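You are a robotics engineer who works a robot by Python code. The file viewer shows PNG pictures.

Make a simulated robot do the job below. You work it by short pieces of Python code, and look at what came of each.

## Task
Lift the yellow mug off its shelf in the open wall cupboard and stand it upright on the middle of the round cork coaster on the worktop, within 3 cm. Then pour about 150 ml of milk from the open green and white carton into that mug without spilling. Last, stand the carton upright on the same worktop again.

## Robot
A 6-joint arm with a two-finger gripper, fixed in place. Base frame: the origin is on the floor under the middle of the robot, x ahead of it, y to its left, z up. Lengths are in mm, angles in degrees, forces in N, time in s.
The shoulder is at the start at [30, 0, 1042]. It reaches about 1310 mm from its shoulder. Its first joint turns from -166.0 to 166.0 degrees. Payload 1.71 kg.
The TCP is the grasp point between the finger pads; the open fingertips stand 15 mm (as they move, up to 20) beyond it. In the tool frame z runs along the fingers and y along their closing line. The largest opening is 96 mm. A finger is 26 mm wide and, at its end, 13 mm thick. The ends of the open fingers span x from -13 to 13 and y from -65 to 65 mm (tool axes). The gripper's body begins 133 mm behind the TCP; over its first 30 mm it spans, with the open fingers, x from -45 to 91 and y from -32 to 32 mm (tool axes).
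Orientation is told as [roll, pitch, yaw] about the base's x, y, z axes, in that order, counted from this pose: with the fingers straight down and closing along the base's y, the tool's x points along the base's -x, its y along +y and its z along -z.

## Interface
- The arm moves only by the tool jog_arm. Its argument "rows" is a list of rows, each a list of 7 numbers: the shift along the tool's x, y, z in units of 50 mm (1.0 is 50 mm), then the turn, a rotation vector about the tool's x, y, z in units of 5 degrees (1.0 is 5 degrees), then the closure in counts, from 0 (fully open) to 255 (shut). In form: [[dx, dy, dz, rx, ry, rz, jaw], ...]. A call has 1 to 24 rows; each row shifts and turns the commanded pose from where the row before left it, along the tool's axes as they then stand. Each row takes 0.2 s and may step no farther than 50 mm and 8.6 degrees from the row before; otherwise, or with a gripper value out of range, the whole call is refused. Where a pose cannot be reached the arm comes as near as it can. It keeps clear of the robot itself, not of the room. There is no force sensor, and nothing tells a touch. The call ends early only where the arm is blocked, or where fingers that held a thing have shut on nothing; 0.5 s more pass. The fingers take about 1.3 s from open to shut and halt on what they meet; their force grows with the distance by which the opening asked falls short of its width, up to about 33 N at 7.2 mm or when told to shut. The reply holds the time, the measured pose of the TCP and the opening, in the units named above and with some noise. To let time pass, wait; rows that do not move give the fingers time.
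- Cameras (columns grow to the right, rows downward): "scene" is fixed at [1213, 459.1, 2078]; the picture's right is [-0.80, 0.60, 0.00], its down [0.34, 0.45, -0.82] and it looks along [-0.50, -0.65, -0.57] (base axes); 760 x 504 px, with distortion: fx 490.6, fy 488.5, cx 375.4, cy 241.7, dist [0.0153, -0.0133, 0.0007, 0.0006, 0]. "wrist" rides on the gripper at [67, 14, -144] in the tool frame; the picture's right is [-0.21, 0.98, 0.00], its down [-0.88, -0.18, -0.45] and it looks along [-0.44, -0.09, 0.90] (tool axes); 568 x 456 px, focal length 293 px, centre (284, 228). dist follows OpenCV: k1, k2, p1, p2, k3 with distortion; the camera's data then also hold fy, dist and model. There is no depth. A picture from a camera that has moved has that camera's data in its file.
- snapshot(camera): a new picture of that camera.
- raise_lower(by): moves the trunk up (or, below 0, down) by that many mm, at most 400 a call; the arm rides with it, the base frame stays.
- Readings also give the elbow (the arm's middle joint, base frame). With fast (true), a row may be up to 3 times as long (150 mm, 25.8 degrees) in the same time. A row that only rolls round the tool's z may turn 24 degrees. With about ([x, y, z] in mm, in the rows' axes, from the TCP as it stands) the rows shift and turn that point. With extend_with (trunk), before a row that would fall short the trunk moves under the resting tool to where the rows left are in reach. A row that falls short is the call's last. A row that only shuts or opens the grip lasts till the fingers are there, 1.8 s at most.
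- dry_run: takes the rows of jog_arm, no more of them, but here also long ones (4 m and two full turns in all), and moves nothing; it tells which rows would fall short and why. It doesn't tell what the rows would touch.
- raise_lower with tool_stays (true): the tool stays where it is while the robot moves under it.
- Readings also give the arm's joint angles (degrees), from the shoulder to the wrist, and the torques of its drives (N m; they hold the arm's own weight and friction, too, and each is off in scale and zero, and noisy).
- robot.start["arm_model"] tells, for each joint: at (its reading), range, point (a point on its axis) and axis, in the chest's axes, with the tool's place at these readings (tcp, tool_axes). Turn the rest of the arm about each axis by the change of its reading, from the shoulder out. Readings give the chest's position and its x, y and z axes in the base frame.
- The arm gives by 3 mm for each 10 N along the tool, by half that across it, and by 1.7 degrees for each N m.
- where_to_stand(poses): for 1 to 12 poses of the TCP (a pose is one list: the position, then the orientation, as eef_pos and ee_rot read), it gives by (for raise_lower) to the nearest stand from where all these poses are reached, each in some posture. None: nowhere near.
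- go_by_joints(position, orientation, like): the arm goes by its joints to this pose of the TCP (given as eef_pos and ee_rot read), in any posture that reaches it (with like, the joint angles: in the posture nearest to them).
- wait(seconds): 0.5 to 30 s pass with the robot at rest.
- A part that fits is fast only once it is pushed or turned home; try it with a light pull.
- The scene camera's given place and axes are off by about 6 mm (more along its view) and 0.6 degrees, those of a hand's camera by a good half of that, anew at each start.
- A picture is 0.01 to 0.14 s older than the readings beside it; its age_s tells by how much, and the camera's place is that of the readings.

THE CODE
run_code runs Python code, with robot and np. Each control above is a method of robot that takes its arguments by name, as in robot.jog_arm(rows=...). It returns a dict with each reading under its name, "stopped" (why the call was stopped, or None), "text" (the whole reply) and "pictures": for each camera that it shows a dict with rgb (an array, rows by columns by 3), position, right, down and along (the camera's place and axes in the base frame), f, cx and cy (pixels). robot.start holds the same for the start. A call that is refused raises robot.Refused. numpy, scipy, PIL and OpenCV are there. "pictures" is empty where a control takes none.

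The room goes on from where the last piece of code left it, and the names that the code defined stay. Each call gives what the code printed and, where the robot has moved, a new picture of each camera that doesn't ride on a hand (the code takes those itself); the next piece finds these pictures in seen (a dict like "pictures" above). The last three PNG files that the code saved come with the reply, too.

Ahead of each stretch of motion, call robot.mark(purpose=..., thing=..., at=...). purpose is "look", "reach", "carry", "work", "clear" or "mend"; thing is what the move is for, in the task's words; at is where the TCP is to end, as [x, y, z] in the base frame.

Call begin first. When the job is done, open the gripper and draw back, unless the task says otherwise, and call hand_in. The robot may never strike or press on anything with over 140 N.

Request:
begin()

```text
The code runs in /workdir/runs/start0.
time: 0.0
eef_pos: [717.7, 165.7, 1247.4]
ee_rot: [0.0, 0.1, 0.1]
width: 96.1
joint angles: [-14.0, 14.3, 0.0, 91.8, -0.2, 89.2, 14.0]
joint torques: [-0.36, -26.5, -1.53, -18.9, 0.17, 0.27, 0.09]
elbow: [150.8, 28.8, 1526.1]
trunk travel left (down, up): [-209.0, 181.0]
chest position: [16.1, 0.4, 1041.3]
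chest axes: [[0.9999, 0.0, -0.0157], [0.0, 1.0, 0.0], [0.0157, 0.0, 0.9999]]
at 0 s; pictures: scene
```

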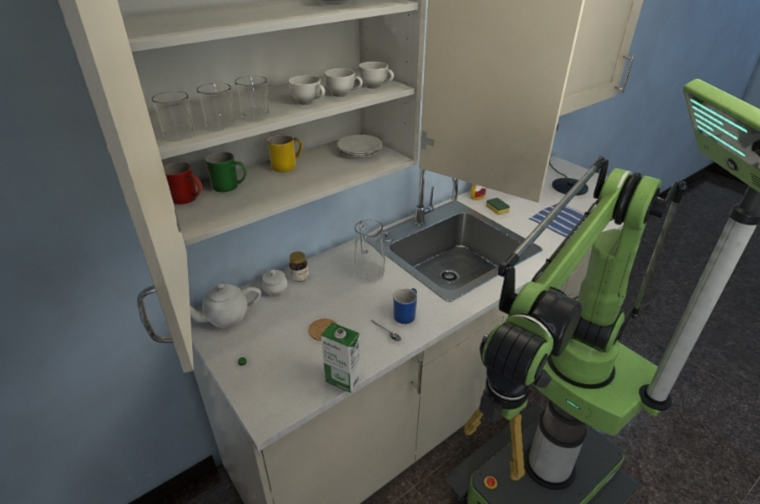

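```python
import json
from PIL import Image
import cv2
s=robot.start
for k,v in s.items():
    if k!='pictures': print(k, v)
for k,v in s['pictures'].items():
    print(k,{a:b for a,b in v.items() if a!='rgb'})
w=robot.snapshot(camera='wrist')
print(w['text'])
for k,v in w['pictures'].items():
    print(k,{a:b for a,b in v.items() if a!='rgb'})
Image.fromarray(w['pictures']['wrist']['rgb']).save('w.png')
im=Image.fromarray(s['pictures']['scene']['rgb'])
im.resize((1520,1008),Image.LANCZOS).save('s.png')
```

```text
stopped None
text time: 0.0
eef_pos: [717.7, 165.7, 1247.4]
ee_rot: [0.0, 0.1, 0.1]
width: 96.1
joint angles: [-14.0, 14.3, 0.0, 91.8, -0.2, 89.2, 14.0]
joint torques: [-0.36, -26.5, -1.53, -18.9, 0.17, 0.27, 0.09]
elbow: [150.8, 28.8, 1526.1]
trunk travel left (down, up): [-209.0, 181.0]
chest position: [16.1, 0.4, 1041.3]
chest axes: [[0.9999, 0.0, -0.0157], [0.0, 1.0, 0.0], [0.0157, 0.0, 0.9999]]
time 0.0
eef_pos [717.7, 165.7, 1247.4]
ee_rot [0.0, 0.1, 0.1]
width 96.1
joint angles [-14.0, 14.3, 0.0, 91.8, -0.2, 89.2, 14.0]
joint torques [-0.36, -26.5, -1.53, -18.9, 0.17, 0.27, 0.09]
elbow [150.8, 28.8, 1526.1]
trunk travel left (down, up) [-209.0, 181.0]
chest position [16.1, 0.4, 1041.3]
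chest axes [[0.9999, 0.0, -0.0157], [0.0, 1.0, 0.0], [0.0157, 0.0, 0.9999]]
arm_model {'at': [-14.01, 14.33, 0.0, 91.8, -0.19, 89.18, 14.01], 'range': [[-164.0, 164.0], [-52.0, 84.0], [0.0, 0.0], [28.0, 167.0], [-164.0, 164.0], [-115.0, 115.0], [-172.0, 172.0]], 'point': [[16.4, 0.0, -177.4], [13.6, 0.0, 0.6], [47.3, 8.9, 146.3], [125.9, 29.9, 486.1], [572.9, 141.4, 478.6], [669.9, 165.6, 480.2], [671.9, 165.6, 415.2]], 'axis': [[0.0157, 0.0, -0.9999], [0.0, 0.0, 0.0], [0.0, 0.0, 0.0], [0.0, 0.0, 0.0], [0.9701, 0.2421, 0.0153], [-0.242, 0.9702, -0.007], [0.0304, 0.0003, -0.9995]], 'slides': [False, False, False, False, False, False, False], 'tcp': [677.6, 165.7, 228.3], 'tool_axes': [[-0.9995, -0.0001, -0.0304], [-0.0001, 1.0, 0.0003], [0.0304, 0.0003, -0.9995]]}
scene {'position': array([1213. ,  459.1, 2078. ]), 'right': array([-0.7972,  0.6038,  0.    ]), 'down': array([ 0.3444,  0.4547, -0.8213]), 'along': array([-0.4959, -0.6547, -0.5704]), 'f': 490.6, 'cx': 375.4, 'cy': 241.7, 'fy': 488.5, 'dist': array([ 0.0153, -0.0133,  0.0007,  0.0006,  0.    ]), 'model': 'radial', 'age_s': 0.051}
wrist {'position': array([ 649.5,  179.6, 1390.7]), 'right': array([ 2.070e-01,  9.784e-01, -2.000e-04]), 'down': array([ 0.8763, -0.1853,  0.4447]), 'along': array([ 0.4351, -0.0922, -0.8957]), 'f': 293.3, 'cx': 284.0, 'cy': 228.0, 'age_s': 0.047}
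taken
wrist {'position': array([ 649.5,  179.6, 1390.7]), 'right': array([ 2.070e-01,  9.784e-01, -2.000e-04]), 'down': array([ 0.8763, -0.1853,  0.4447]), 'along': array([ 0.4351, -0.0922, -0.8957]), 'f': 293.3, 'cx': 284.0, 'cy': 228.0, 'age_s': 0.047}
at 0 s; pictures: w.png, s.png
```

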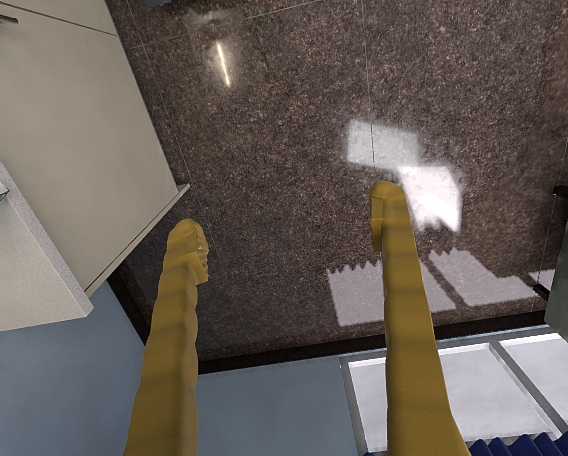

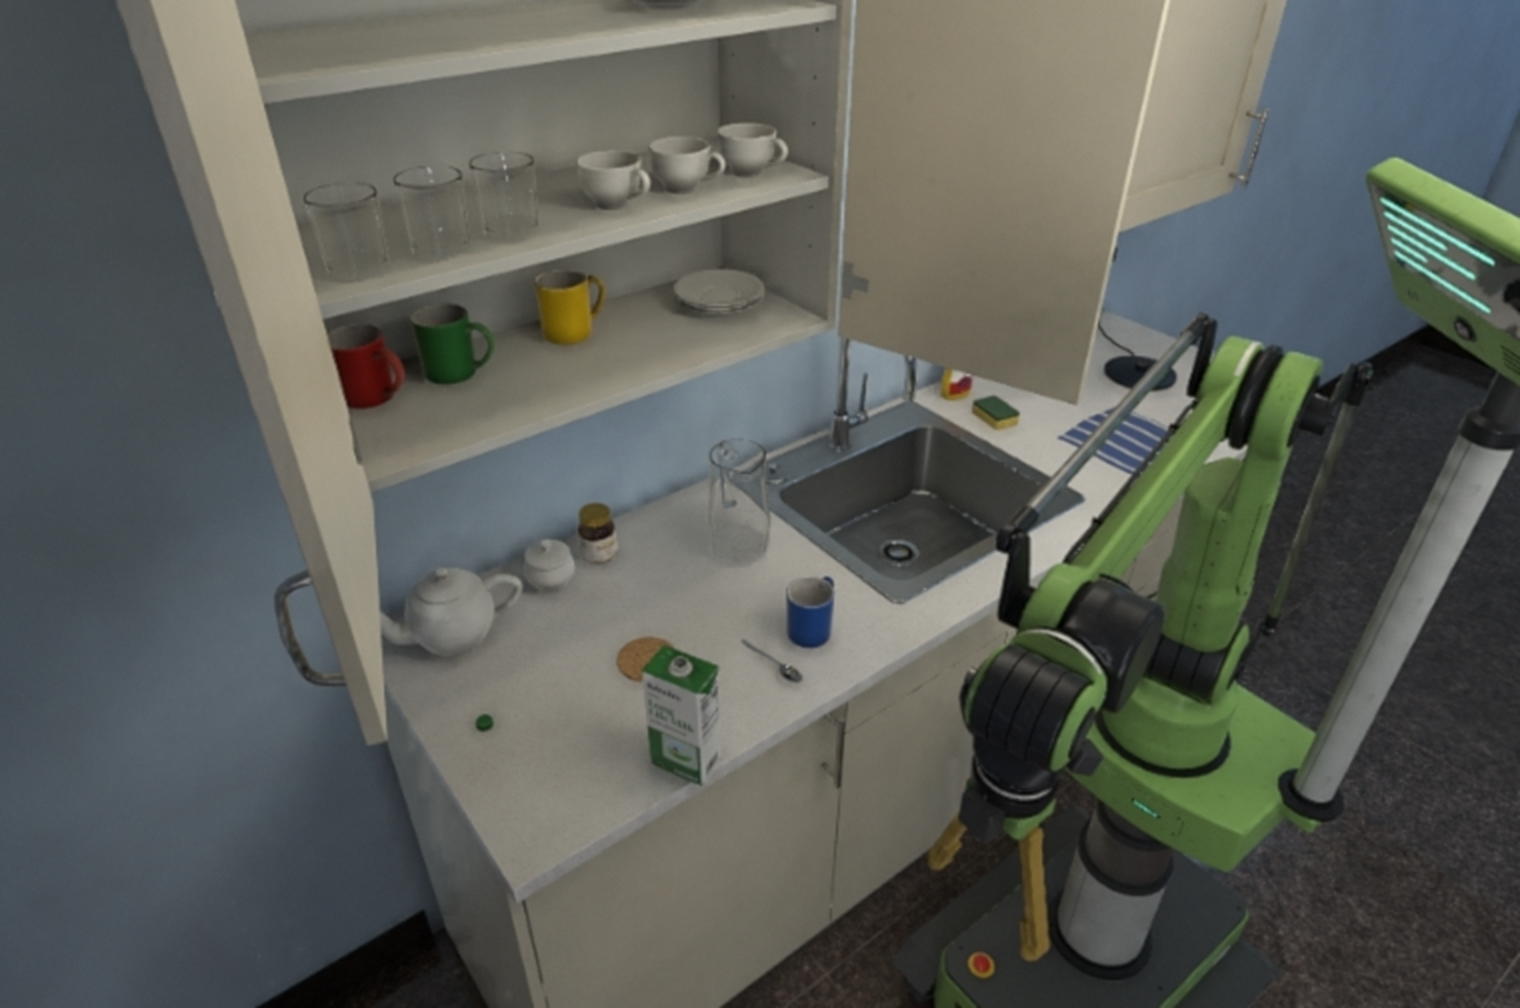

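```python
from scipy.spatial.transform import Rotation as Rot
np.set_printoptions(precision=2,suppress=True,linewidth=150)
SC=s['pictures']['scene']; W0=w['pictures']['wrist']
def KD(c):
    K=np.array([[c['f'],0,c['cx']],[0,c.get('fy',c['f']),c['cy']],[0,0,1.]])
    return K,np.array(c.get('dist',np.zeros(5)),float)
def ray(c,u,v):
    K,D=KD(c)
    x,y=cv2.undistortPoints(np.array([[[u,v]]],float),K,D)[0,0]
    d=x*c['right']+y*c['down']+c['along']
    return np.array(c['position'],float),d/np.linalg.norm(d)
def proj(c,P):
    P=np.atleast_2d(np.array(P,float))-c['position']
    Q=np.stack([P@c['right'],P@c['down'],P@c['along']],1)
    K,D=KD(c)
    return cv2.projectPoints(Q,np.zeros(3),np.zeros(3),K,D)[0][:,0]
def onp(c,u,v,val,ax=2):
    o,d=ray(c,u,v); return o+d*(val-o[ax])/d[ax]
def tri(obs):
    A=np.zeros((3,3));b=np.zeros(3);rs=[ray(*o) for o in obs]
    for o,d in rs:
        M=np.eye(3)-np.outer(d,d);A+=M;b+=M@o
    p=np.linalg.solve(A,b)
    return p,[np.linalg.norm(np.cross(p-o,d)) for o,d in rs]
def crop(c,box,k,name,pts=None,grid=10):
    x0,y0,x1,y1=box
    a=c['rgb'] if isinstance(c,dict) else c
    im=cv2.resize(np.ascontiguousarray(a[y0:y1,x0:x1]),None,fx=k,fy=k,interpolation=cv2.INTER_CUBIC)
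    for x in range((x0//grid+1)*grid,x1,grid):
        X=int((x-x0+.5)*k); cv2.line(im,(X,0),(X,8),(255,0,255),1); cv2.putText(im,str(x),(X-12,20),0,0.38,(255,0,255),1)
    for y in range((y0//grid+1)*grid,y1,grid):
        Y=int((y-y0+.5)*k); cv2.line(im,(0,Y),(8,Y),(255,0,255),1); cv2.putText(im,str(y),(10,Y+4),0,0.38,(255,0,255),1)
    if pts is not None:
        for p in pts:
            cv2.circle(im,(int((p[0]-x0+.5)*k),int((p[1]-y0+.5)*k)),1,(255,0,0),-1)
    Image.fromarray(im).save(name)
def avg(cam,n=8):
    ps=[robot.snapshot(camera=cam)['pictures'][cam] for i in range(n)]
    c=dict(ps[-1]); c['rgb']=np.mean([p['rgb'].astype(float) for p in ps],0).round().astype(np.uint8)
    for k in ('position','right','down','along'): c[k]=np.mean([p[k] for p in ps],0)
    return c
S0=avg('scene',8)
print(tri([(S0,260,445),(W0,92,305)]))
crop(S0,(290,290,400,410),8,'a.png')
crop(S0,(240,115,330,190),10,'b.png')
crop(W0,(0,140,120,340),5,'c.png')
```

```text
(array([ 996.2 , -335.66,  881.3 ]), [np.float64(3.1621095060636732), np.float64(3.162109506063772)])
at 0 s; pictures: a.png, b.png, c.png
```

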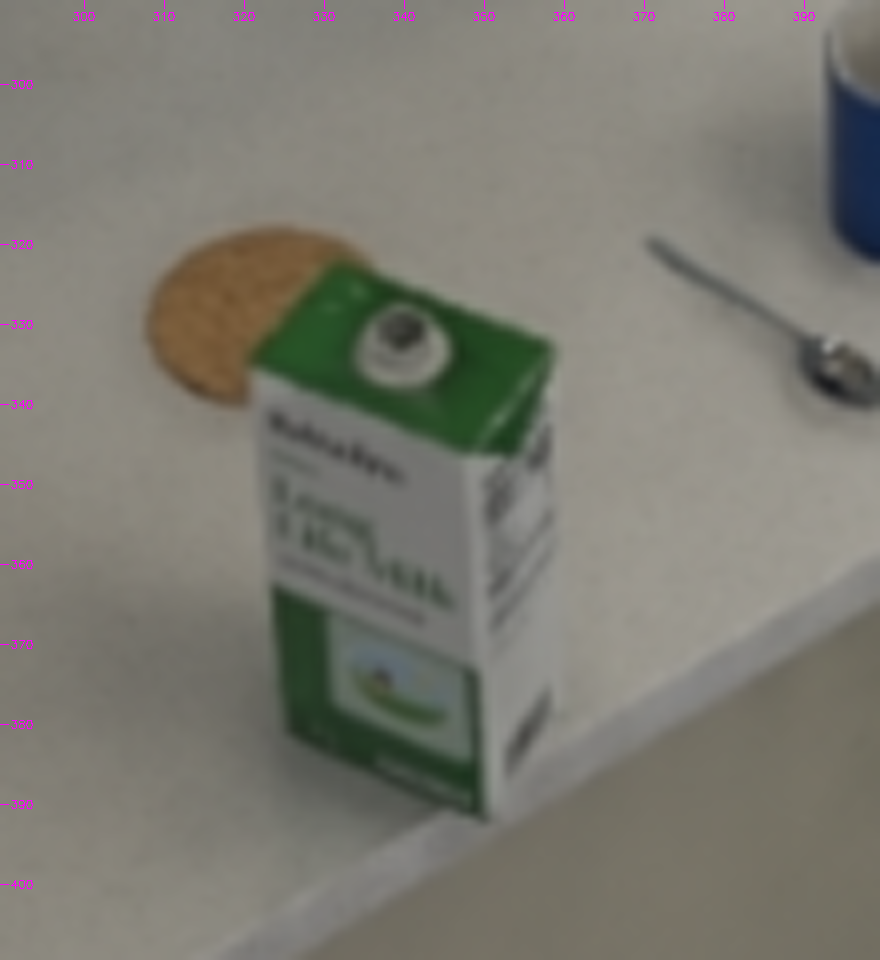

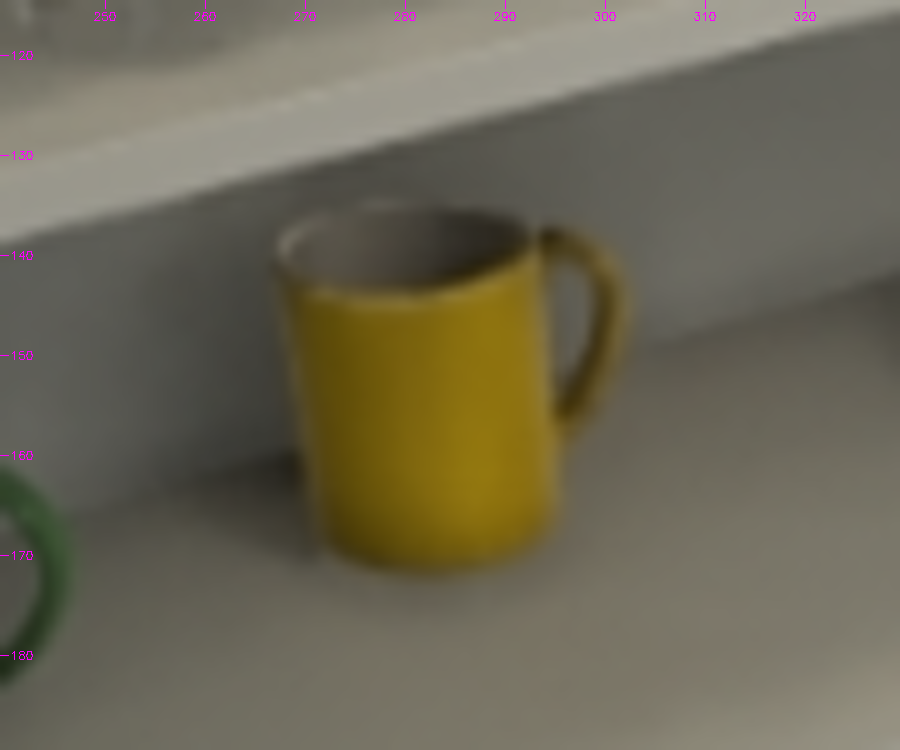

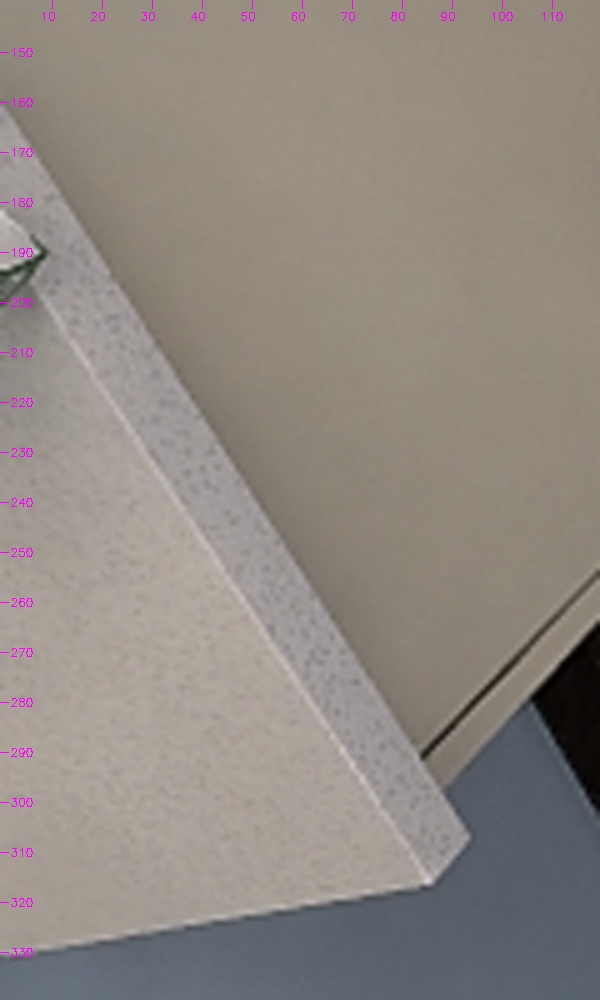

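```python
crop(S0,(230,420,300,470),12,'a.png')
crop(S0,(110,0,450,260),4,'b.png',grid=20)
crop(S0,(120,200,460,460),4,'c.png',grid=20)
```

```text
at 0 s; pictures: a.png, b.png, c.png
```

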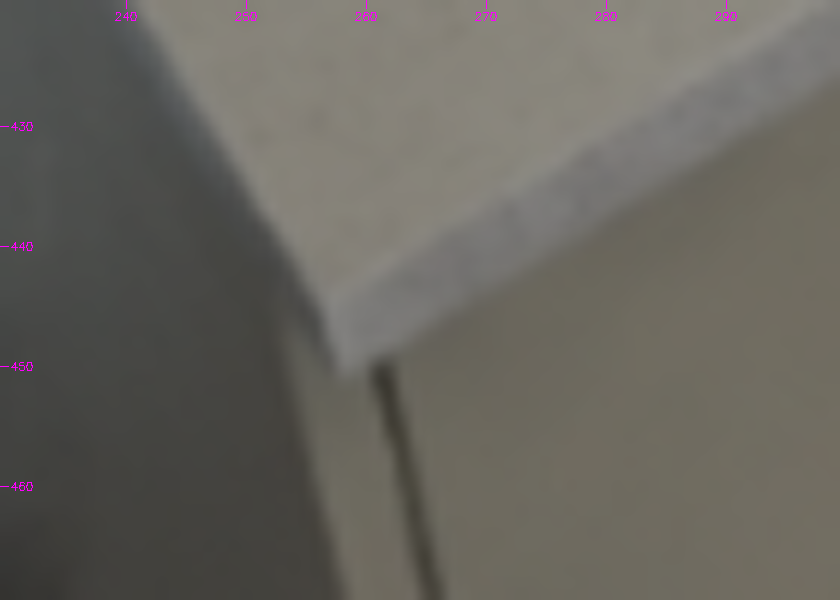

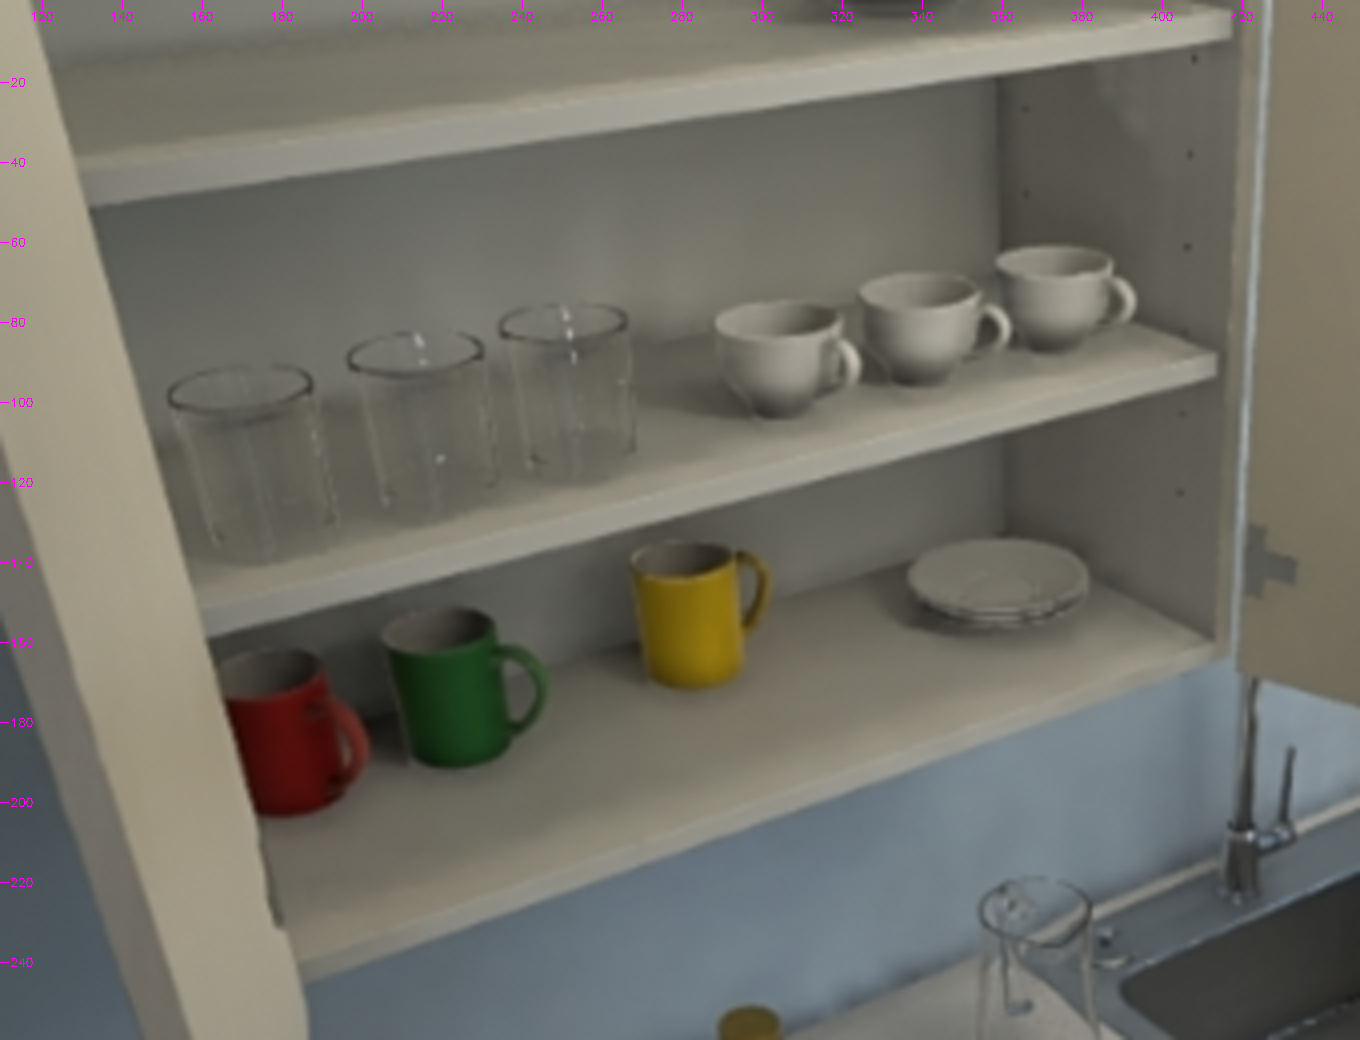

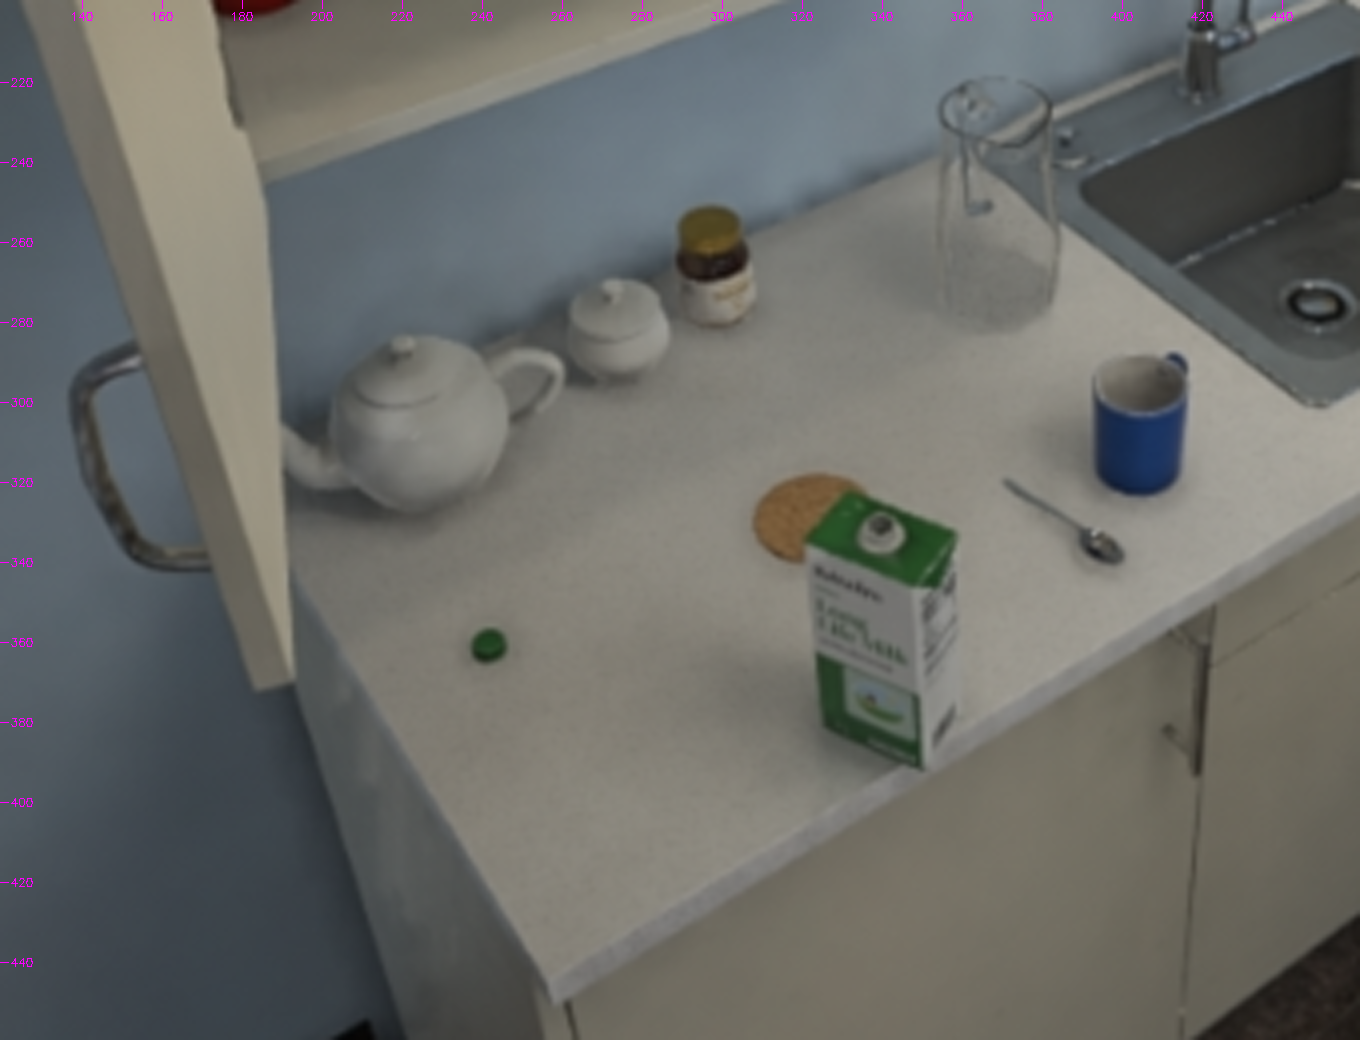

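```python
print(tri([(S0,256.5,444.5),(W0,86,316)]), tri([(S0,258,451),(W0,93.5,307)]))
print('carton corner',tri([(S0,348.3,346),(W0,9,190)]))
H=910
for n,p in dict(corner=(256.5,444.5),edge=(345,391),edge2=(458,323),back=(352,239),back2=(265,271),left=(193,345),coaster=(322.8,329),cb1=(325.4,380.7),cb2=(350.3,392.3),cb3=(359.5,380),blue=(404,316),jug=(369,274),cap=(241.6,361),spoon=(371,320),spoon2=(399,339),teapot=(228,318),sugar=(275,290),jam=(300,276)).items():
    print(n,onp(S0,*p,H))
```

```text
(array([1005.04, -332.63,  905.08]), [np.float64(2.059716746775731), np.float64(2.0597167467759747)]) (array([1005.09, -332.61,  876.4 ]), [np.float64(2.4677263900385684), np.float64(2.467726390038712)])
carton corner (array([ 693.78, -333.8 ,  979.57]), [np.float64(63.5661922219852), np.float64(63.56619222198478)])
corner [1006.78 -326.97  910.  ]
edge [ 727.14 -328.24  910.  ]
edge2 [ 266.73 -330.09  910.  ]
back [ 263.96 -956.92  910.  ]
back2 [ 655.1  -979.73  910.  ]
left [1012.81 -770.61  910.  ]
coaster [ 644.54 -580.51  910.  ]
cb1 [ 752.43 -394.03  910.  ]
cb2 [ 717.52 -315.21  910.  ]
cb3 [ 670.53 -335.2   910.  ]
blue [ 389.8  -465.65  910.  ]
jug [ 347.82 -723.53  910.  ]
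cap [ 917.58 -614.59  910.  ]
spoon [ 491.55 -518.11  910.  ]
spoon2 [ 471.79 -392.82  910.  ]
teapot [ 873.55 -820.24  910.  ]
sugar [ 677.3  -855.49  910.  ]
jam [ 563.49 -871.7   910.  ]
at 0 s; pictures: none, as the robot has not moved
```

```python
print('carton bottom corner',tri([(S0,350.3,392.3),(W0,9,190)]))
H=903
for yb in (-930,-950,-970):
    a=onp(S0,305,149,yb,1); b=onp(S0,329,142,yb,1); c=onp(S0,255,164,yb,1)
    zs=a[2]
    print(yb,a,b,c)
    f1=onp(S0,413,159.5,zs);f2=onp(S0,186,239.5,zs)
    print(' front',f1,f2)
    m=onp(S0,283,166,zs); print(' mug',m, 'top',onp(S0,280,139.5,m[1],1), onp(S0,267,140,m[1],1))
    print(' green',onp(S0,223.5,184,zs),'red',onp(S0,182,196,zs),'saucer',onp(S0,359,150,zs))
    print(' shelf2',onp(S0,413,93.5,f1[1]-5,1),onp(S0,162,159,f1[1]-5,1))
    print(' doorR',onp(S0,419,166,zs-18),onp(S0,538,202,zs-18),' doorL',onp(S0,183.5,372,zs-18),onp(S0,193,370,zs-18),onp(S0,186,246,zs-18))
for n,p in dict(cb1=(325.4,380.7),cb2=(350.3,392.3),cb3=(359.5,380)).items(): print(n,onp(S0,*p,H))
for zt in (1070,1080,1090,1100):
    print(zt,[onp(S0,*p,zt)[:2] for p in [(321,334.5),(348.3,346),(358.8,332.7),(331.5,322),(339.7,333)]])
```

```text
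carton bottom corner (array([ 714.84, -319.36,  906.22]), [np.float64(1.544252900107372), np.float64(1.5442529001072958)])
-930 [ 462.95 -930.   1382.15] [ 365.68 -930.   1382.57] [ 649.31 -930.   1379.88]
 front [ 223.07 -643.6  1382.15] [ 979.53 -633.38 1382.15]
 mug [ 586.24 -858.09 1382.15] top [ 585.72 -858.09 1472.49] [ 628.76 -858.09 1481.85]
 green [ 786.86 -856.68 1382.15] red [ 910.96 -858.95 1382.15] saucer [ 320.49 -811.82 1382.15]
 shelf2 [ 231.54 -648.6  1600.93] [ 981.22 -648.6  1597.05]
 doorR [ 214.18 -622.6  1364.15] [  96.93 -238.04 1364.15]  doorL [1128.63 -237.26 1364.15] [1113.05 -231.29 1364.15] [ 983.66 -632.99 1364.15]
-950 [ 452.16 -950.   1372.13] [ 353.48 -950.   1372.56] [ 641.2  -950.   1369.82]
 front [ 208.82 -659.48 1372.13] [ 976.17 -649.11 1372.13]
 mug [ 577.21 -877.05 1372.13] top [ 576.69 -877.05 1463.77] [ 620.34 -877.05 1473.27]
 green [ 780.73 -875.62 1372.13] red [ 906.61 -877.93 1372.13] saucer [ 307.64 -830.12 1372.13]
 shelf2 [ 217.47 -664.48 1594.09] [ 977.9  -664.48 1590.15]
 doorR [ 200.17 -637.78 1354.13] [  81.27 -247.82 1354.13]  doorL [1127.45 -247.04 1354.13] [1111.65 -240.98 1354.13] [ 980.44 -648.32 1354.13]
-970 [ 441.36 -970.   1362.12] [ 341.28 -970.   1362.54] [ 633.08 -970.   1359.77]
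 front [ 194.57 -675.35 1362.12] [ 972.81 -664.84 1362.12]
 mug [ 568.19 -896.02 1362.12] top [ 567.66 -896.02 1455.05] [ 611.93 -896.02 1464.69]
 green [ 774.59 -894.57 1362.12] red [ 902.26 -896.9  1362.12] saucer [ 294.79 -848.41 1362.12]
 shelf2 [ 203.4  -680.35 1587.26] [ 974.58 -680.35 1583.26]
 doorR [ 186.15 -652.96 1344.12] [  65.61 -257.6  1344.12]  doorL [1126.26 -256.81 1344.12] [1110.24 -250.67 1344.12] [ 977.23 -663.65 1344.12]
cb1 [ 749.67 -399.14  903.  ]
cb2 [ 714.55 -319.85  903.  ]
cb3 [ 667.28 -339.96  903.  ]
1070 [array([ 738.06, -422.68]), array([ 701.36, -340.02]), array([ 648.79, -363.87]), array([ 687.02, -447.03]), array([ 692.67, -395.64])]
1080 [array([ 742.77, -413.93]), array([ 706.44, -332.09]), array([ 654.39, -355.71]), array([ 692.24, -438.04]), array([ 697.83, -387.16])]
1090 [array([ 747.48, -405.19]), array([ 711.51, -324.16]), array([ 659.99, -347.54]), array([ 697.46, -429.05]), array([ 702.99, -378.68])]
1100 [array([ 752.19, -396.44]), array([ 716.59, -316.23]), array([ 665.59, -339.38]), array([ 702.68, -420.06]), array([ 708.15, -370.2 ])]
at 0 s; pictures: none, as the robot has not moved
```

```python
am=s['arm_model']; CA=np.array(s['chest axes']); CP=np.array(s['chest position'])
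pts=[CP+np.array(p)@CA for p in am['point']]+[CP+np.array(am['tcp'])@CA]
for p in pts: print(p, proj(S0,p), 'mm/px',(p-S0['position'])@S0['along']/490)
def circ(c,a,b,r,n=60): 
    t=np.linspace(0,2*np.pi,n); return np.array(c)+r*(np.outer(np.cos(t),a)+np.outer(np.sin(t),b))
P=[]
for a,b in zip(pts[1:-1],pts[2:]): P+=list(np.linspace(a,b,30))
crop(S0,(440,140,720,500),4,'a.png',pts=proj(S0,P),grid=20)
```

```text
[ 29.71   0.4  863.66] [[583.18 360.11]] mm/px 3.2240045137428575
[  29.71    0.4  1041.69] [[597.41 319.72]] mm/px 3.0167727124040815
[  65.69    9.3  1186.84] [[606.26 289.04]] mm/px 2.7994899951714287
[ 149.62   30.3  1525.37] [[633.62 194.94]] mm/px 2.2924149908857143
[ 596.46  141.8  1510.86] [[551.69 305.64]] mm/px 1.7081186466306122
[ 693.47  166.   1510.93] [[526.35 339.01]] mm/px 1.5775113540714287
[ 694.45  166.   1445.91] [[519.1  367.16]] mm/px 1.652214554255102
[ 697.22  166.1  1258.94] [[501.56 435.69]] mm/px 1.8669318220714286
at 0 s; pictures: a.png
```

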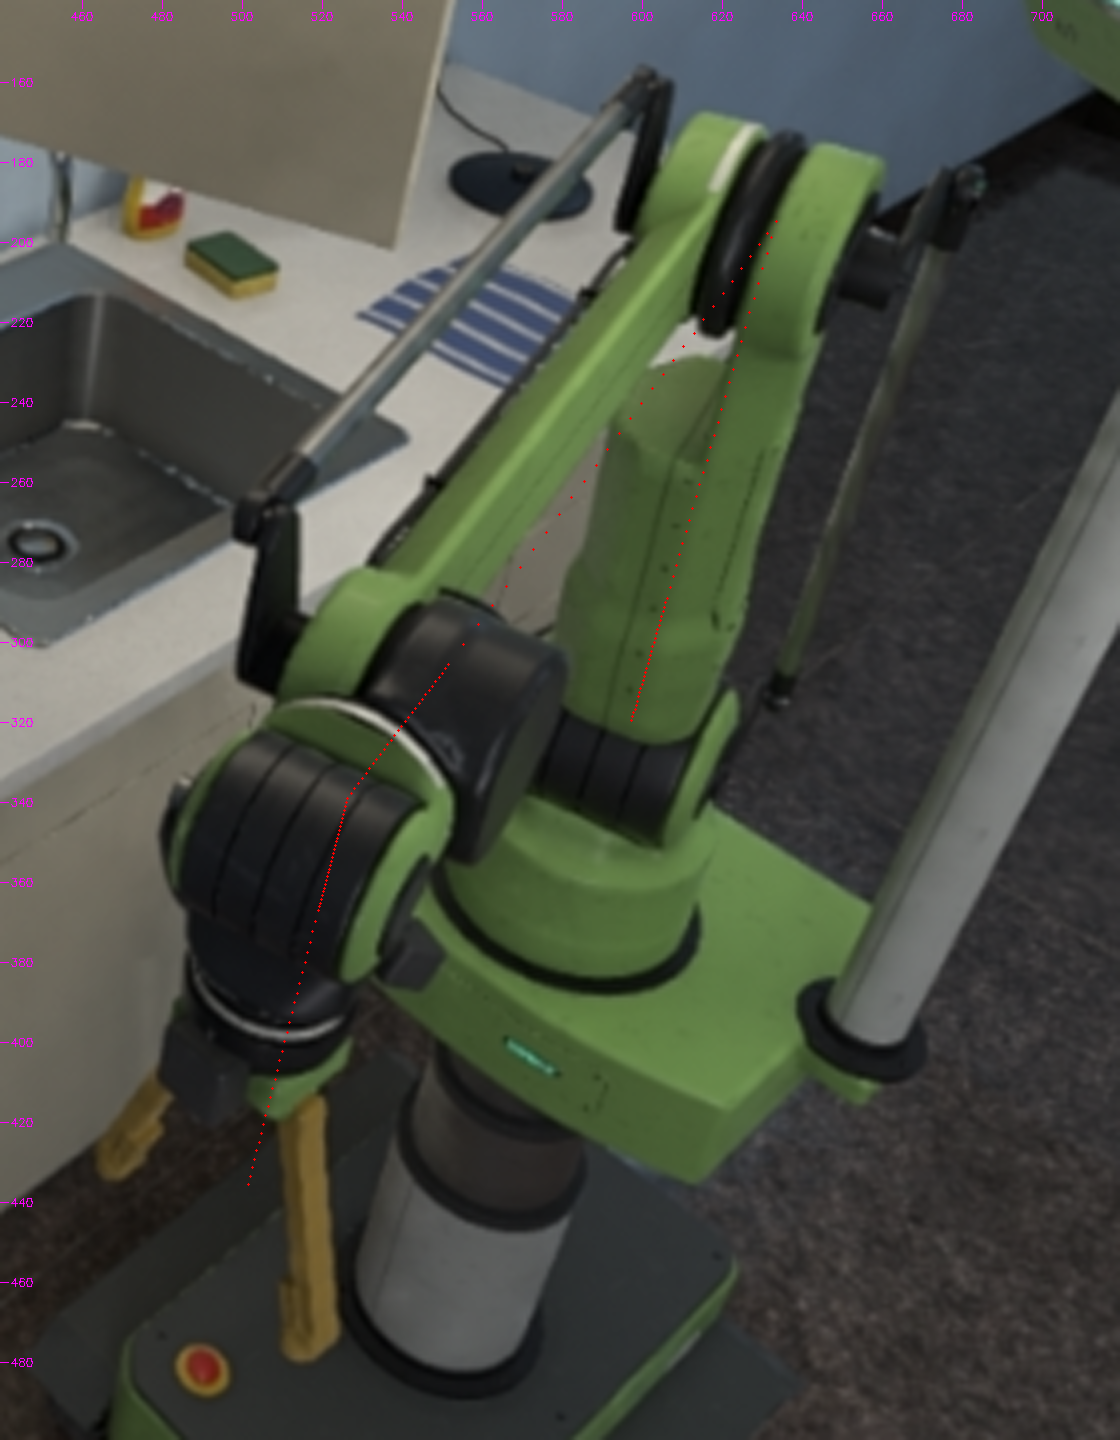

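```python
from scipy.spatial.transform import Slerp
R0=np.diag([-1.,1,-1])
def Rof(e): return Rot.from_euler('xyz',e,degrees=True).as_matrix()@R0
def Eof(R): return Rot.from_matrix(R@R0).as_euler('xyz',degrees=True)
def Rside(az,dn,roll=0):
    a,d=np.radians([az,dn])
    z=np.array([np.cos(d)*np.cos(a),np.cos(d)*np.sin(a),-np.sin(d)])
    x=np.array([np.sin(d)*np.cos(a),np.sin(d)*np.sin(a),np.cos(d)])
    return np.stack([x,np.cross(z,x),z],1)@Rot.from_euler('z',roll,degrees=True).as_matrix()
last=s
def cur(): return np.array(last['eef_pos'],float),Rof(last['ee_rot'])
def rows_of(poses,jaw,start=None):
    p,R=start or cur(); rows=[]
    for i,(q,Q) in enumerate(poses):
        d=R.T@(q-p)/50; r=Rot.from_matrix(R.T@Q).as_rotvec(degrees=True)/5
        j=jaw[i] if hasattr(jaw,'__len__') else jaw
        rows.append([*map(float,d),*map(float,r),float(j)]); p,R=q,Q
    return rows
def ease(n,ramp=3):
    v=np.array([min(1,(i+.6)/ramp,(n-i-.4)/ramp) for i in range(n)]); return np.cumsum(v)/v.sum()
def slerp(Ra,Rb,t): return Ra@Rot.from_rotvec(Rot.from_matrix(Ra.T@Rb).as_rotvec()*t).as_matrix()
def bez(P,t):
    P=[np.array(p,float) for p in P]
    while len(P)>1: P=[a+(b-a)*t for a,b in zip(P,P[1:])]
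    return P[0]
def stat(rows):
    a=np.array(rows); return len(rows),np.linalg.norm(a[:,:3],axis=1).max()*50,np.linalg.norm(a[:,3:6],axis=1).max()*5
def go(rows,**k):
    global last
    last=robot.jog_arm(rows=rows,**k); print(last['text']); return last
Rg=Rside(243,12); G=np.array([583,-862,1436.]); u=np.array([np.cos(np.radians(243)),np.sin(np.radians(243)),0])
pre=G-300*u+[0,0,25]
print(pre,Eof(Rg))
r=robot.dry_run(rows=rows_of([(pre,Rg),(G,Rg),(pre,Rg),(np.array([644,-585,966.]),Rside(300,12))],0)); print(r['text'])
print(robot.where_to_stand(poses=[[*G,*Eof(Rg)],[644,-585,966,*Eof(Rside(300,12))],[706,-380,1000,*Eof(Rside(294,0))]])['text'])
print(proj(S0,[[717.7,165.7-56,1232.4],[717.7,165.7+56,1232.4],[717.7,165.7,1500]]))
```

```text
[ 719.2 -594.7 1461. ] [ 0. 78. 63.]
every row is in reach
solution.py:74: UserWarning: Gimbal lock detected. Setting third angle to zero since it is not possible to uniquely determine all angles.
by: None
[[470.04 428.73]
 [515.79 472.84]
 [514.95 350.68]]
at 0 s; pictures: scene
```

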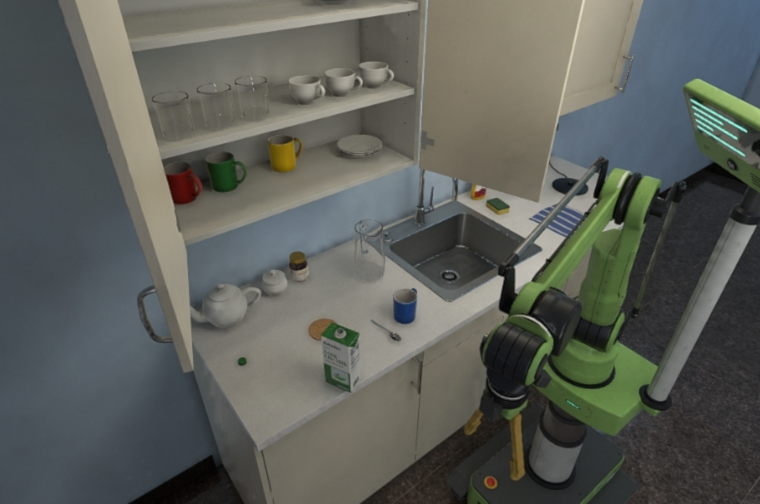

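```python
import warnings; warnings.filterwarnings('ignore')
T={'mug':(G,Rg),'coaster':([644,-585,966],Rside(300,12)),'carton0':([706,-380,1000],Rside(294,0)),'carton3':([706,-380,1000],Rside(294,3)),'carton10':([706,-380,1000],Rside(294,10)),
'pourR':([765,-585,1050],Rside(265,0,100)),'pourL':([525,-585,1050],Rside(270,0,-100))}
for k,(p,R) in T.items():
    print(k,Eof(R),robot.where_to_stand(poses=[[*map(float,p),*map(float,Eof(R))]])['text'])
seq=[(pre,Rg),(G,Rg),(pre,Rg)]+[(np.array(T[k][0],float),T[k][1]) for k in ('coaster','carton0')]+[(np.array([765,-585,1050.]),Rside(265,0,0)),(np.array([765,-585,1050.]),Rside(265,0,110))]
print(robot.dry_run(rows=rows_of(seq,0))['text'])
print(Rside(270,0,90))
```

```text
mug [ 0. 78. 63.] by: 100.0
coaster [  0.  78. 120.] by: 0.0
carton0 [-114.   90.    0.] by: 0.0
carton3 [  0.  87. 114.] by: 0.0
carton10 [ -0.  80. 114.] by: 0.0
pourR [-90. -10.  -5.] by: 0.0
pourL [ 90. -10. 180.] by: 0.0
every row is in reach
[[-1. -0. -0.]
 [ 0.  0. -1.]
 [ 0. -1.  0.]]
at 0 s; pictures: scene
```

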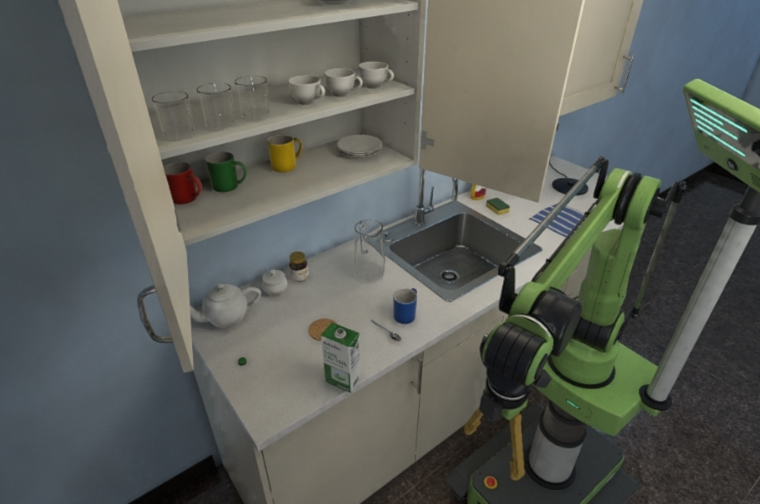

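```python
p0,Rs=cur()
CT=dict(position=Rs.T@(W0['position']-p0),right=Rs.T@W0['right'],down=Rs.T@W0['down'],along=Rs.T@W0['along']); print(CT)
def wcam(p,R): return dict(position=p+R@CT['position'],right=R@CT['right'],down=R@CT['down'],along=R@CT['along'],f=293.3,cx=284.,cy=228.)
B=[p0,p0+[50,-250,100],pre-170*u+[0,0,10],pre]
for t in np.linspace(0.3,1,8):
    p=bez(B,t);R=slerp(Rs,Rg,t);c=wcam(p,R)
    print(round(t,2),p,p-252*R[:,2],proj(c,[[706,-380,1096],[706,-380,903],[644,-585,905],[585,-860,1430]]).round().tolist())
```

```text
{'position': array([  68.43,   14.02, -143.18]), 'right': array([-0.21,  0.98, -0.  ]), 'down': array([-0.88, -0.19, -0.45]), 'along': array([-0.44, -0.09,  0.89])}
0.3 [ 754.66  -80.17 1339.53] [ 835.14  -13.94 1568.96] [[139.0, 153.0], [202.0, 166.0], [124.0, 130.0], [-704.0, -122.0]]
0.4 [ 762.05 -166.34 1368.67] [ 862.12  -75.34 1581.29] [[219.0, 168.0], [262.0, 187.0], [191.0, 146.0], [-338.0, -108.0]]
0.5 [ 766.14 -251.45 1395.45] [ 881.24 -135.49 1587.31] [[287.0, 199.0], [313.0, 221.0], [247.0, 173.0], [-117.0, -77.0]]
0.6 [ 766.41 -333.6  1418.93] [ 891.55 -193.21 1586.67] [[345.0, 243.0], [358.0, 265.0], [294.0, 208.0], [28.0, -38.0]]
0.7 [ 762.36 -410.9  1438.17] [ 892.26 -247.29 1579.11] [[396.0, 304.0], [397.0, 324.0], [331.0, 252.0], [127.0, 1.0]]
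0.8 [ 753.48 -481.45 1452.23] [ 882.72 -296.5  1564.45] [[443.0, 387.0], [431.0, 402.0], [360.0, 306.0], [198.0, 41.0]]
0.9 [ 739.26 -543.35 1460.15] [ 862.44 -339.55 1542.58] [[487.0, 508.0], [459.0, 508.0], [380.0, 372.0], [247.0, 79.0]]
1.0 [ 719.2 -594.7 1461. ] [ 831.1  -375.07 1513.39] [[529.0, 707.0], [479.0, 668.0], [388.0, 453.0], [279.0, 113.0]]
at 0 s; pictures: none, as the robot has not moved
```

```python
B=[p0,p0+[30,-250,100],pre-130*u+[0,0,10],pre]
ts=0.55*ease(12,2.5)
rows=rows_of([(bez(B,t),slerp(Rs,Rg,t)) for t in ts],0); print(stat(rows))
if stat(rows)[1]>49.5:
    ts=0.55*ease(13,2.5); rows=rows_of([(bez(B,t),slerp(Rs,Rg,t)) for t in ts],0); print(stat(rows))
robot.mark(purpose='reach',thing='yellow mug',at=G.tolist())
go(rows)
W1=avg('wrist',4); L1=last
Image.fromarray(W1['rgb']).resize((1136,912),Image.LANCZOS).save('w.png')
```

```text
(12, np.float64(53.36251500927685), np.float64(5.459044546083468))
(13, np.float64(48.41179553535552), np.float64(4.95169839867795))
time: 3.9
eef_pos: [749.3, -308.4, 1409.2]
ee_rot: [-15.4, 42.0, 24.3]
width: 96.1
joint angles: [12.5, 37.5, 0.0, 69.0, -39.5, 110.3, -49.9]
joint torques: [0.3, -36.79, -1.36, -17.94, -0.63, 0.6, 0.12]
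elbow: [325.3, -65.7, 1436.6]
joints allow a turn about the tool's z of: [20.0, -120.0]
trunk travel left (down, up): [-209.0, 181.0]
chest position: [16.3, 0.3, 1041.3]
chest axes: [[0.9999, 0.0, -0.0159], [0.0, 1.0, 0.0001], [0.0159, -0.0001, 0.9999]]
at 4 s; pictures: scene, w.png
```

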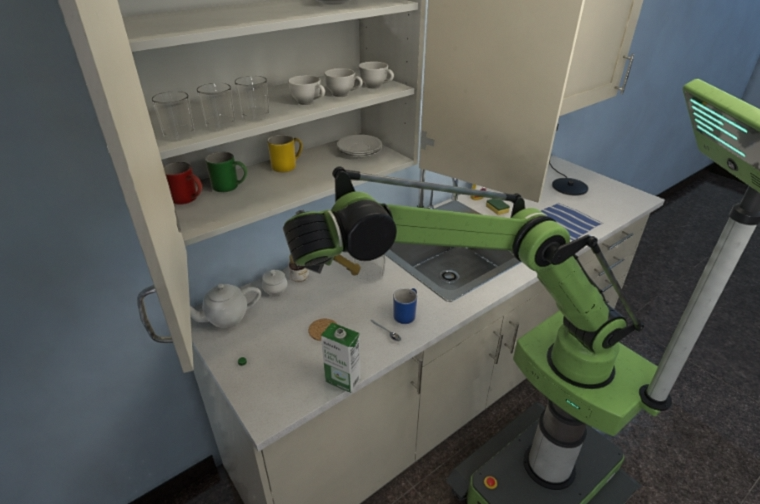

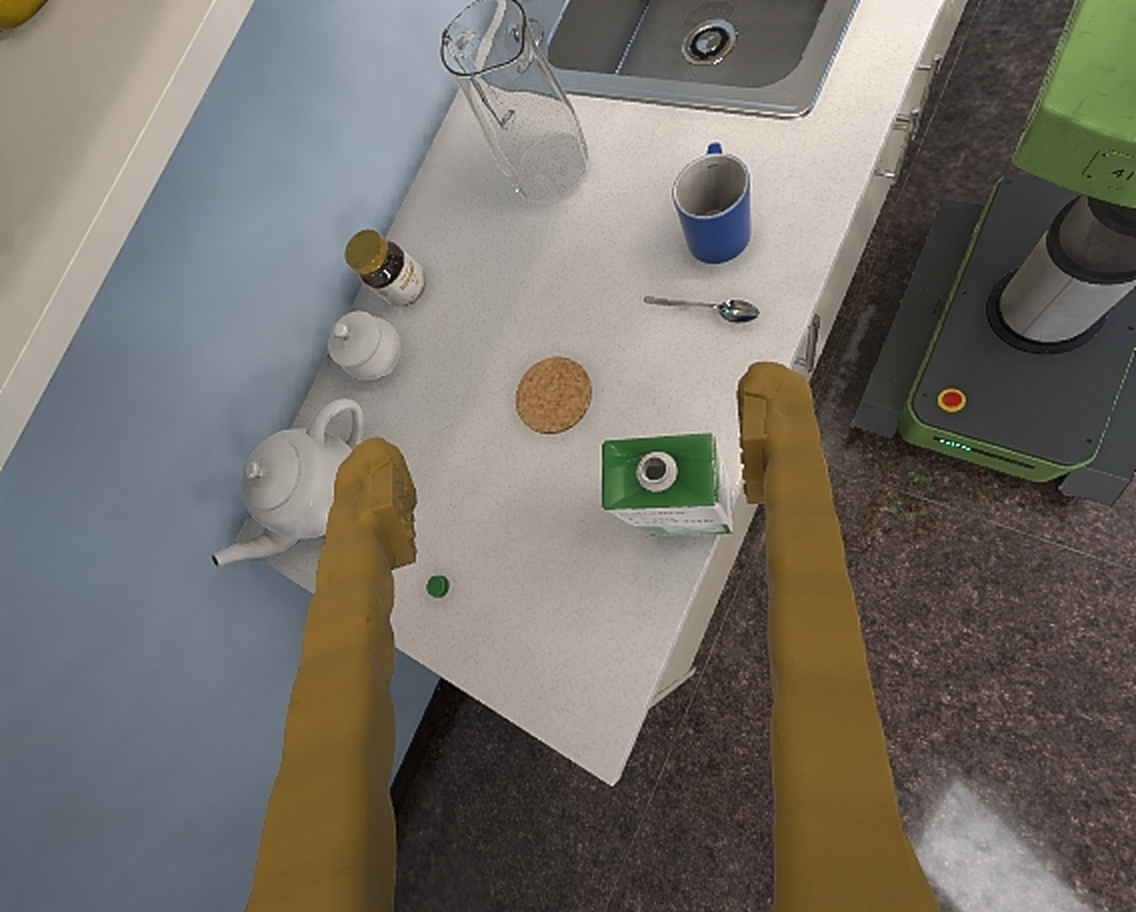

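```python
crop(W1,(250,165,380,280),9,'a.png')
print(bez(B,.55),Eof(slerp(Rs,Rg,.55)))
M={'corner':((256.5,444.5),(306.2,392.3)),'t1':((321,334.5),(301,253.5)),'t2':((348.3,346),(359,252)),'t3':((358.8,332.7),(356.5,216)),'t4':((331.5,322),(300.5,220)),'b2':((350.3,392.3),(366,266)),'coaster':((322.8,329),(276.6,197)),'cap':((241.6,360.3),(218,292.7)),'spoon':((371,320),(322,149.5)),'teaknob':((219.7,285.5),(125.5,234)),'sugarknob':((272,271),(169.5,164.5)),'jam':((296.5,255),(182,124))}
for k,(a,b) in M.items(): print(k,tri([(S0,*a),(W1,*b)]))
print(tri([(W0,86,316),(W1,306.2,392.3)]),tri([(W0,9,190),(W1,366,266)]))
```

```text
[ 752.69 -307.57 1407.66] [-15.26  42.17  24.61]
corner (array([1004.78, -330.98,  902.56]), [np.float64(1.124894671371617), np.float64(1.124894671371683)])
t1 (array([ 750.7 , -397.44, 1098.08]), [np.float64(0.8723728482250079), np.float64(0.8723728482252322)])
t2 (array([ 715.44, -313.44, 1101.94]), [np.float64(2.474291149255612), np.float64(2.4742911492555733)])
t3 (array([ 663.79, -338.19, 1100.41]), [np.float64(2.1804551132179375), np.float64(2.1804551132181267)])
t4 (array([ 699.56, -422.94, 1095.83]), [np.float64(1.2727012613255058), np.float64(1.2727012613254896)])
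b2 (array([ 714.91, -316.9 ,  906.44]), [np.float64(1.288209923990835), np.float64(1.2882099239908653)])
coaster (array([ 641.35, -579.96,  907.97]), [np.float64(3.1406706706739604), np.float64(3.1406706706738685)])
cap (array([ 915.2 , -617.99,  907.38]), [np.float64(1.4047263343892464), np.float64(1.4047263343892644)])
spoon (array([ 491.69, -516.5 ,  911.68]), [np.float64(0.8838296084116584), np.float64(0.8838296084114555)])
teaknob (array([ 870.82, -837.1 , 1039.83]), [np.float64(1.5420204368548023), np.float64(1.5420204368548651)])
sugarknob (array([ 667.95, -876.56,  978.69]), [np.float64(2.1545298358983), np.float64(2.154529835898223)])
jam (array([ 554.59, -893.43,  988.45]), [np.float64(4.444476346040554), np.float64(4.444476346040523)])
(array([1000.79, -329.06,  911.08]), [np.float64(0.03665203288826351), np.float64(0.03665203288835166)]) (array([ 713.9 , -315.73,  911.56]), [np.float64(0.3269965141074442), np.float64(0.32699651410743175)])
at 4 s; pictures: a.png
```

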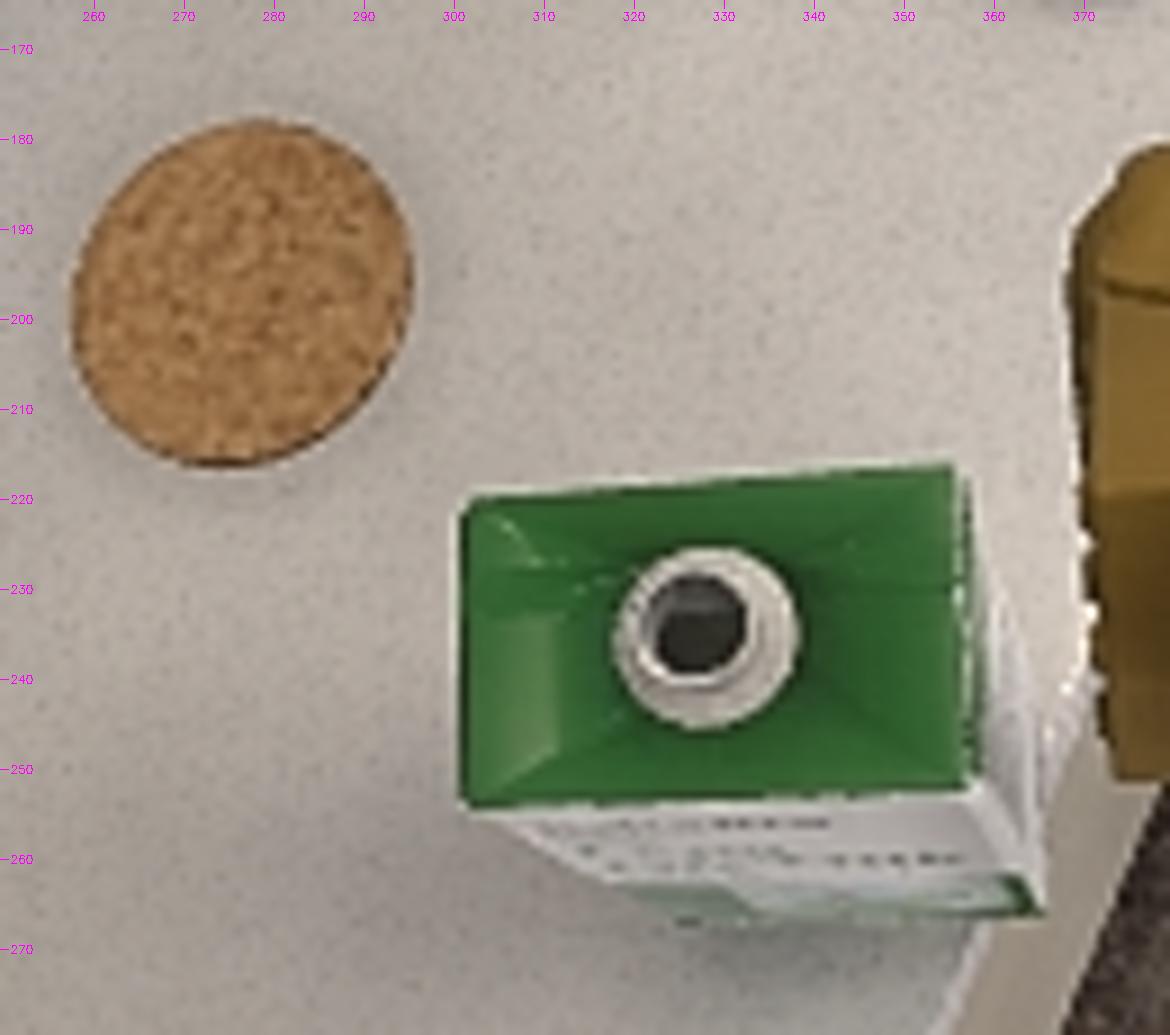

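```python
cmd=(bez(B,.55),slerp(Rs,Rg,.55))
ts=0.55+0.45*ease(10,2.5)
poses=[(bez(B,t),slerp(Rs,Rg,t)) for t in ts]
rows=rows_of(poses,0); print(stat(rows))
go(rows); print(pre,Eof(Rg))
W2=avg('wrist',4); L2=last
Image.fromarray(W2['rgb']).resize((1136,912),Image.LANCZOS).save('w.png')
crop(W2,(230,60,350,170),9,'a.png')
```

```text
(10, np.float64(47.408323228456986), np.float64(5.617648464479524))
time: 6.3
eef_pos: [720.2, -593.8, 1460.9]
ee_rot: [0.6, 78.0, 63.9]
width: 96.1
joint angles: [25.7, 38.6, 0.0, 78.3, -77.6, 90.9, -89.1]
joint torques: [0.68, -38.25, -1.36, -19.18, -1.25, 0.27, 0.06]
elbow: [312.4, -136.3, 1433.8]
joints allow a turn about the tool's z of: [260.0, -80.0]
trunk travel left (down, up): [-209.0, 181.0]
chest position: [16.2, 0.4, 1041.3]
chest axes: [[0.9999, 0.0, -0.0158], [0.0, 1.0, 0.0], [0.0158, 0.0, 0.9999]]
[ 719.2 -594.7 1461. ] [ 0. 78. 63.]
at 6 s; pictures: scene, w.png, a.png
```

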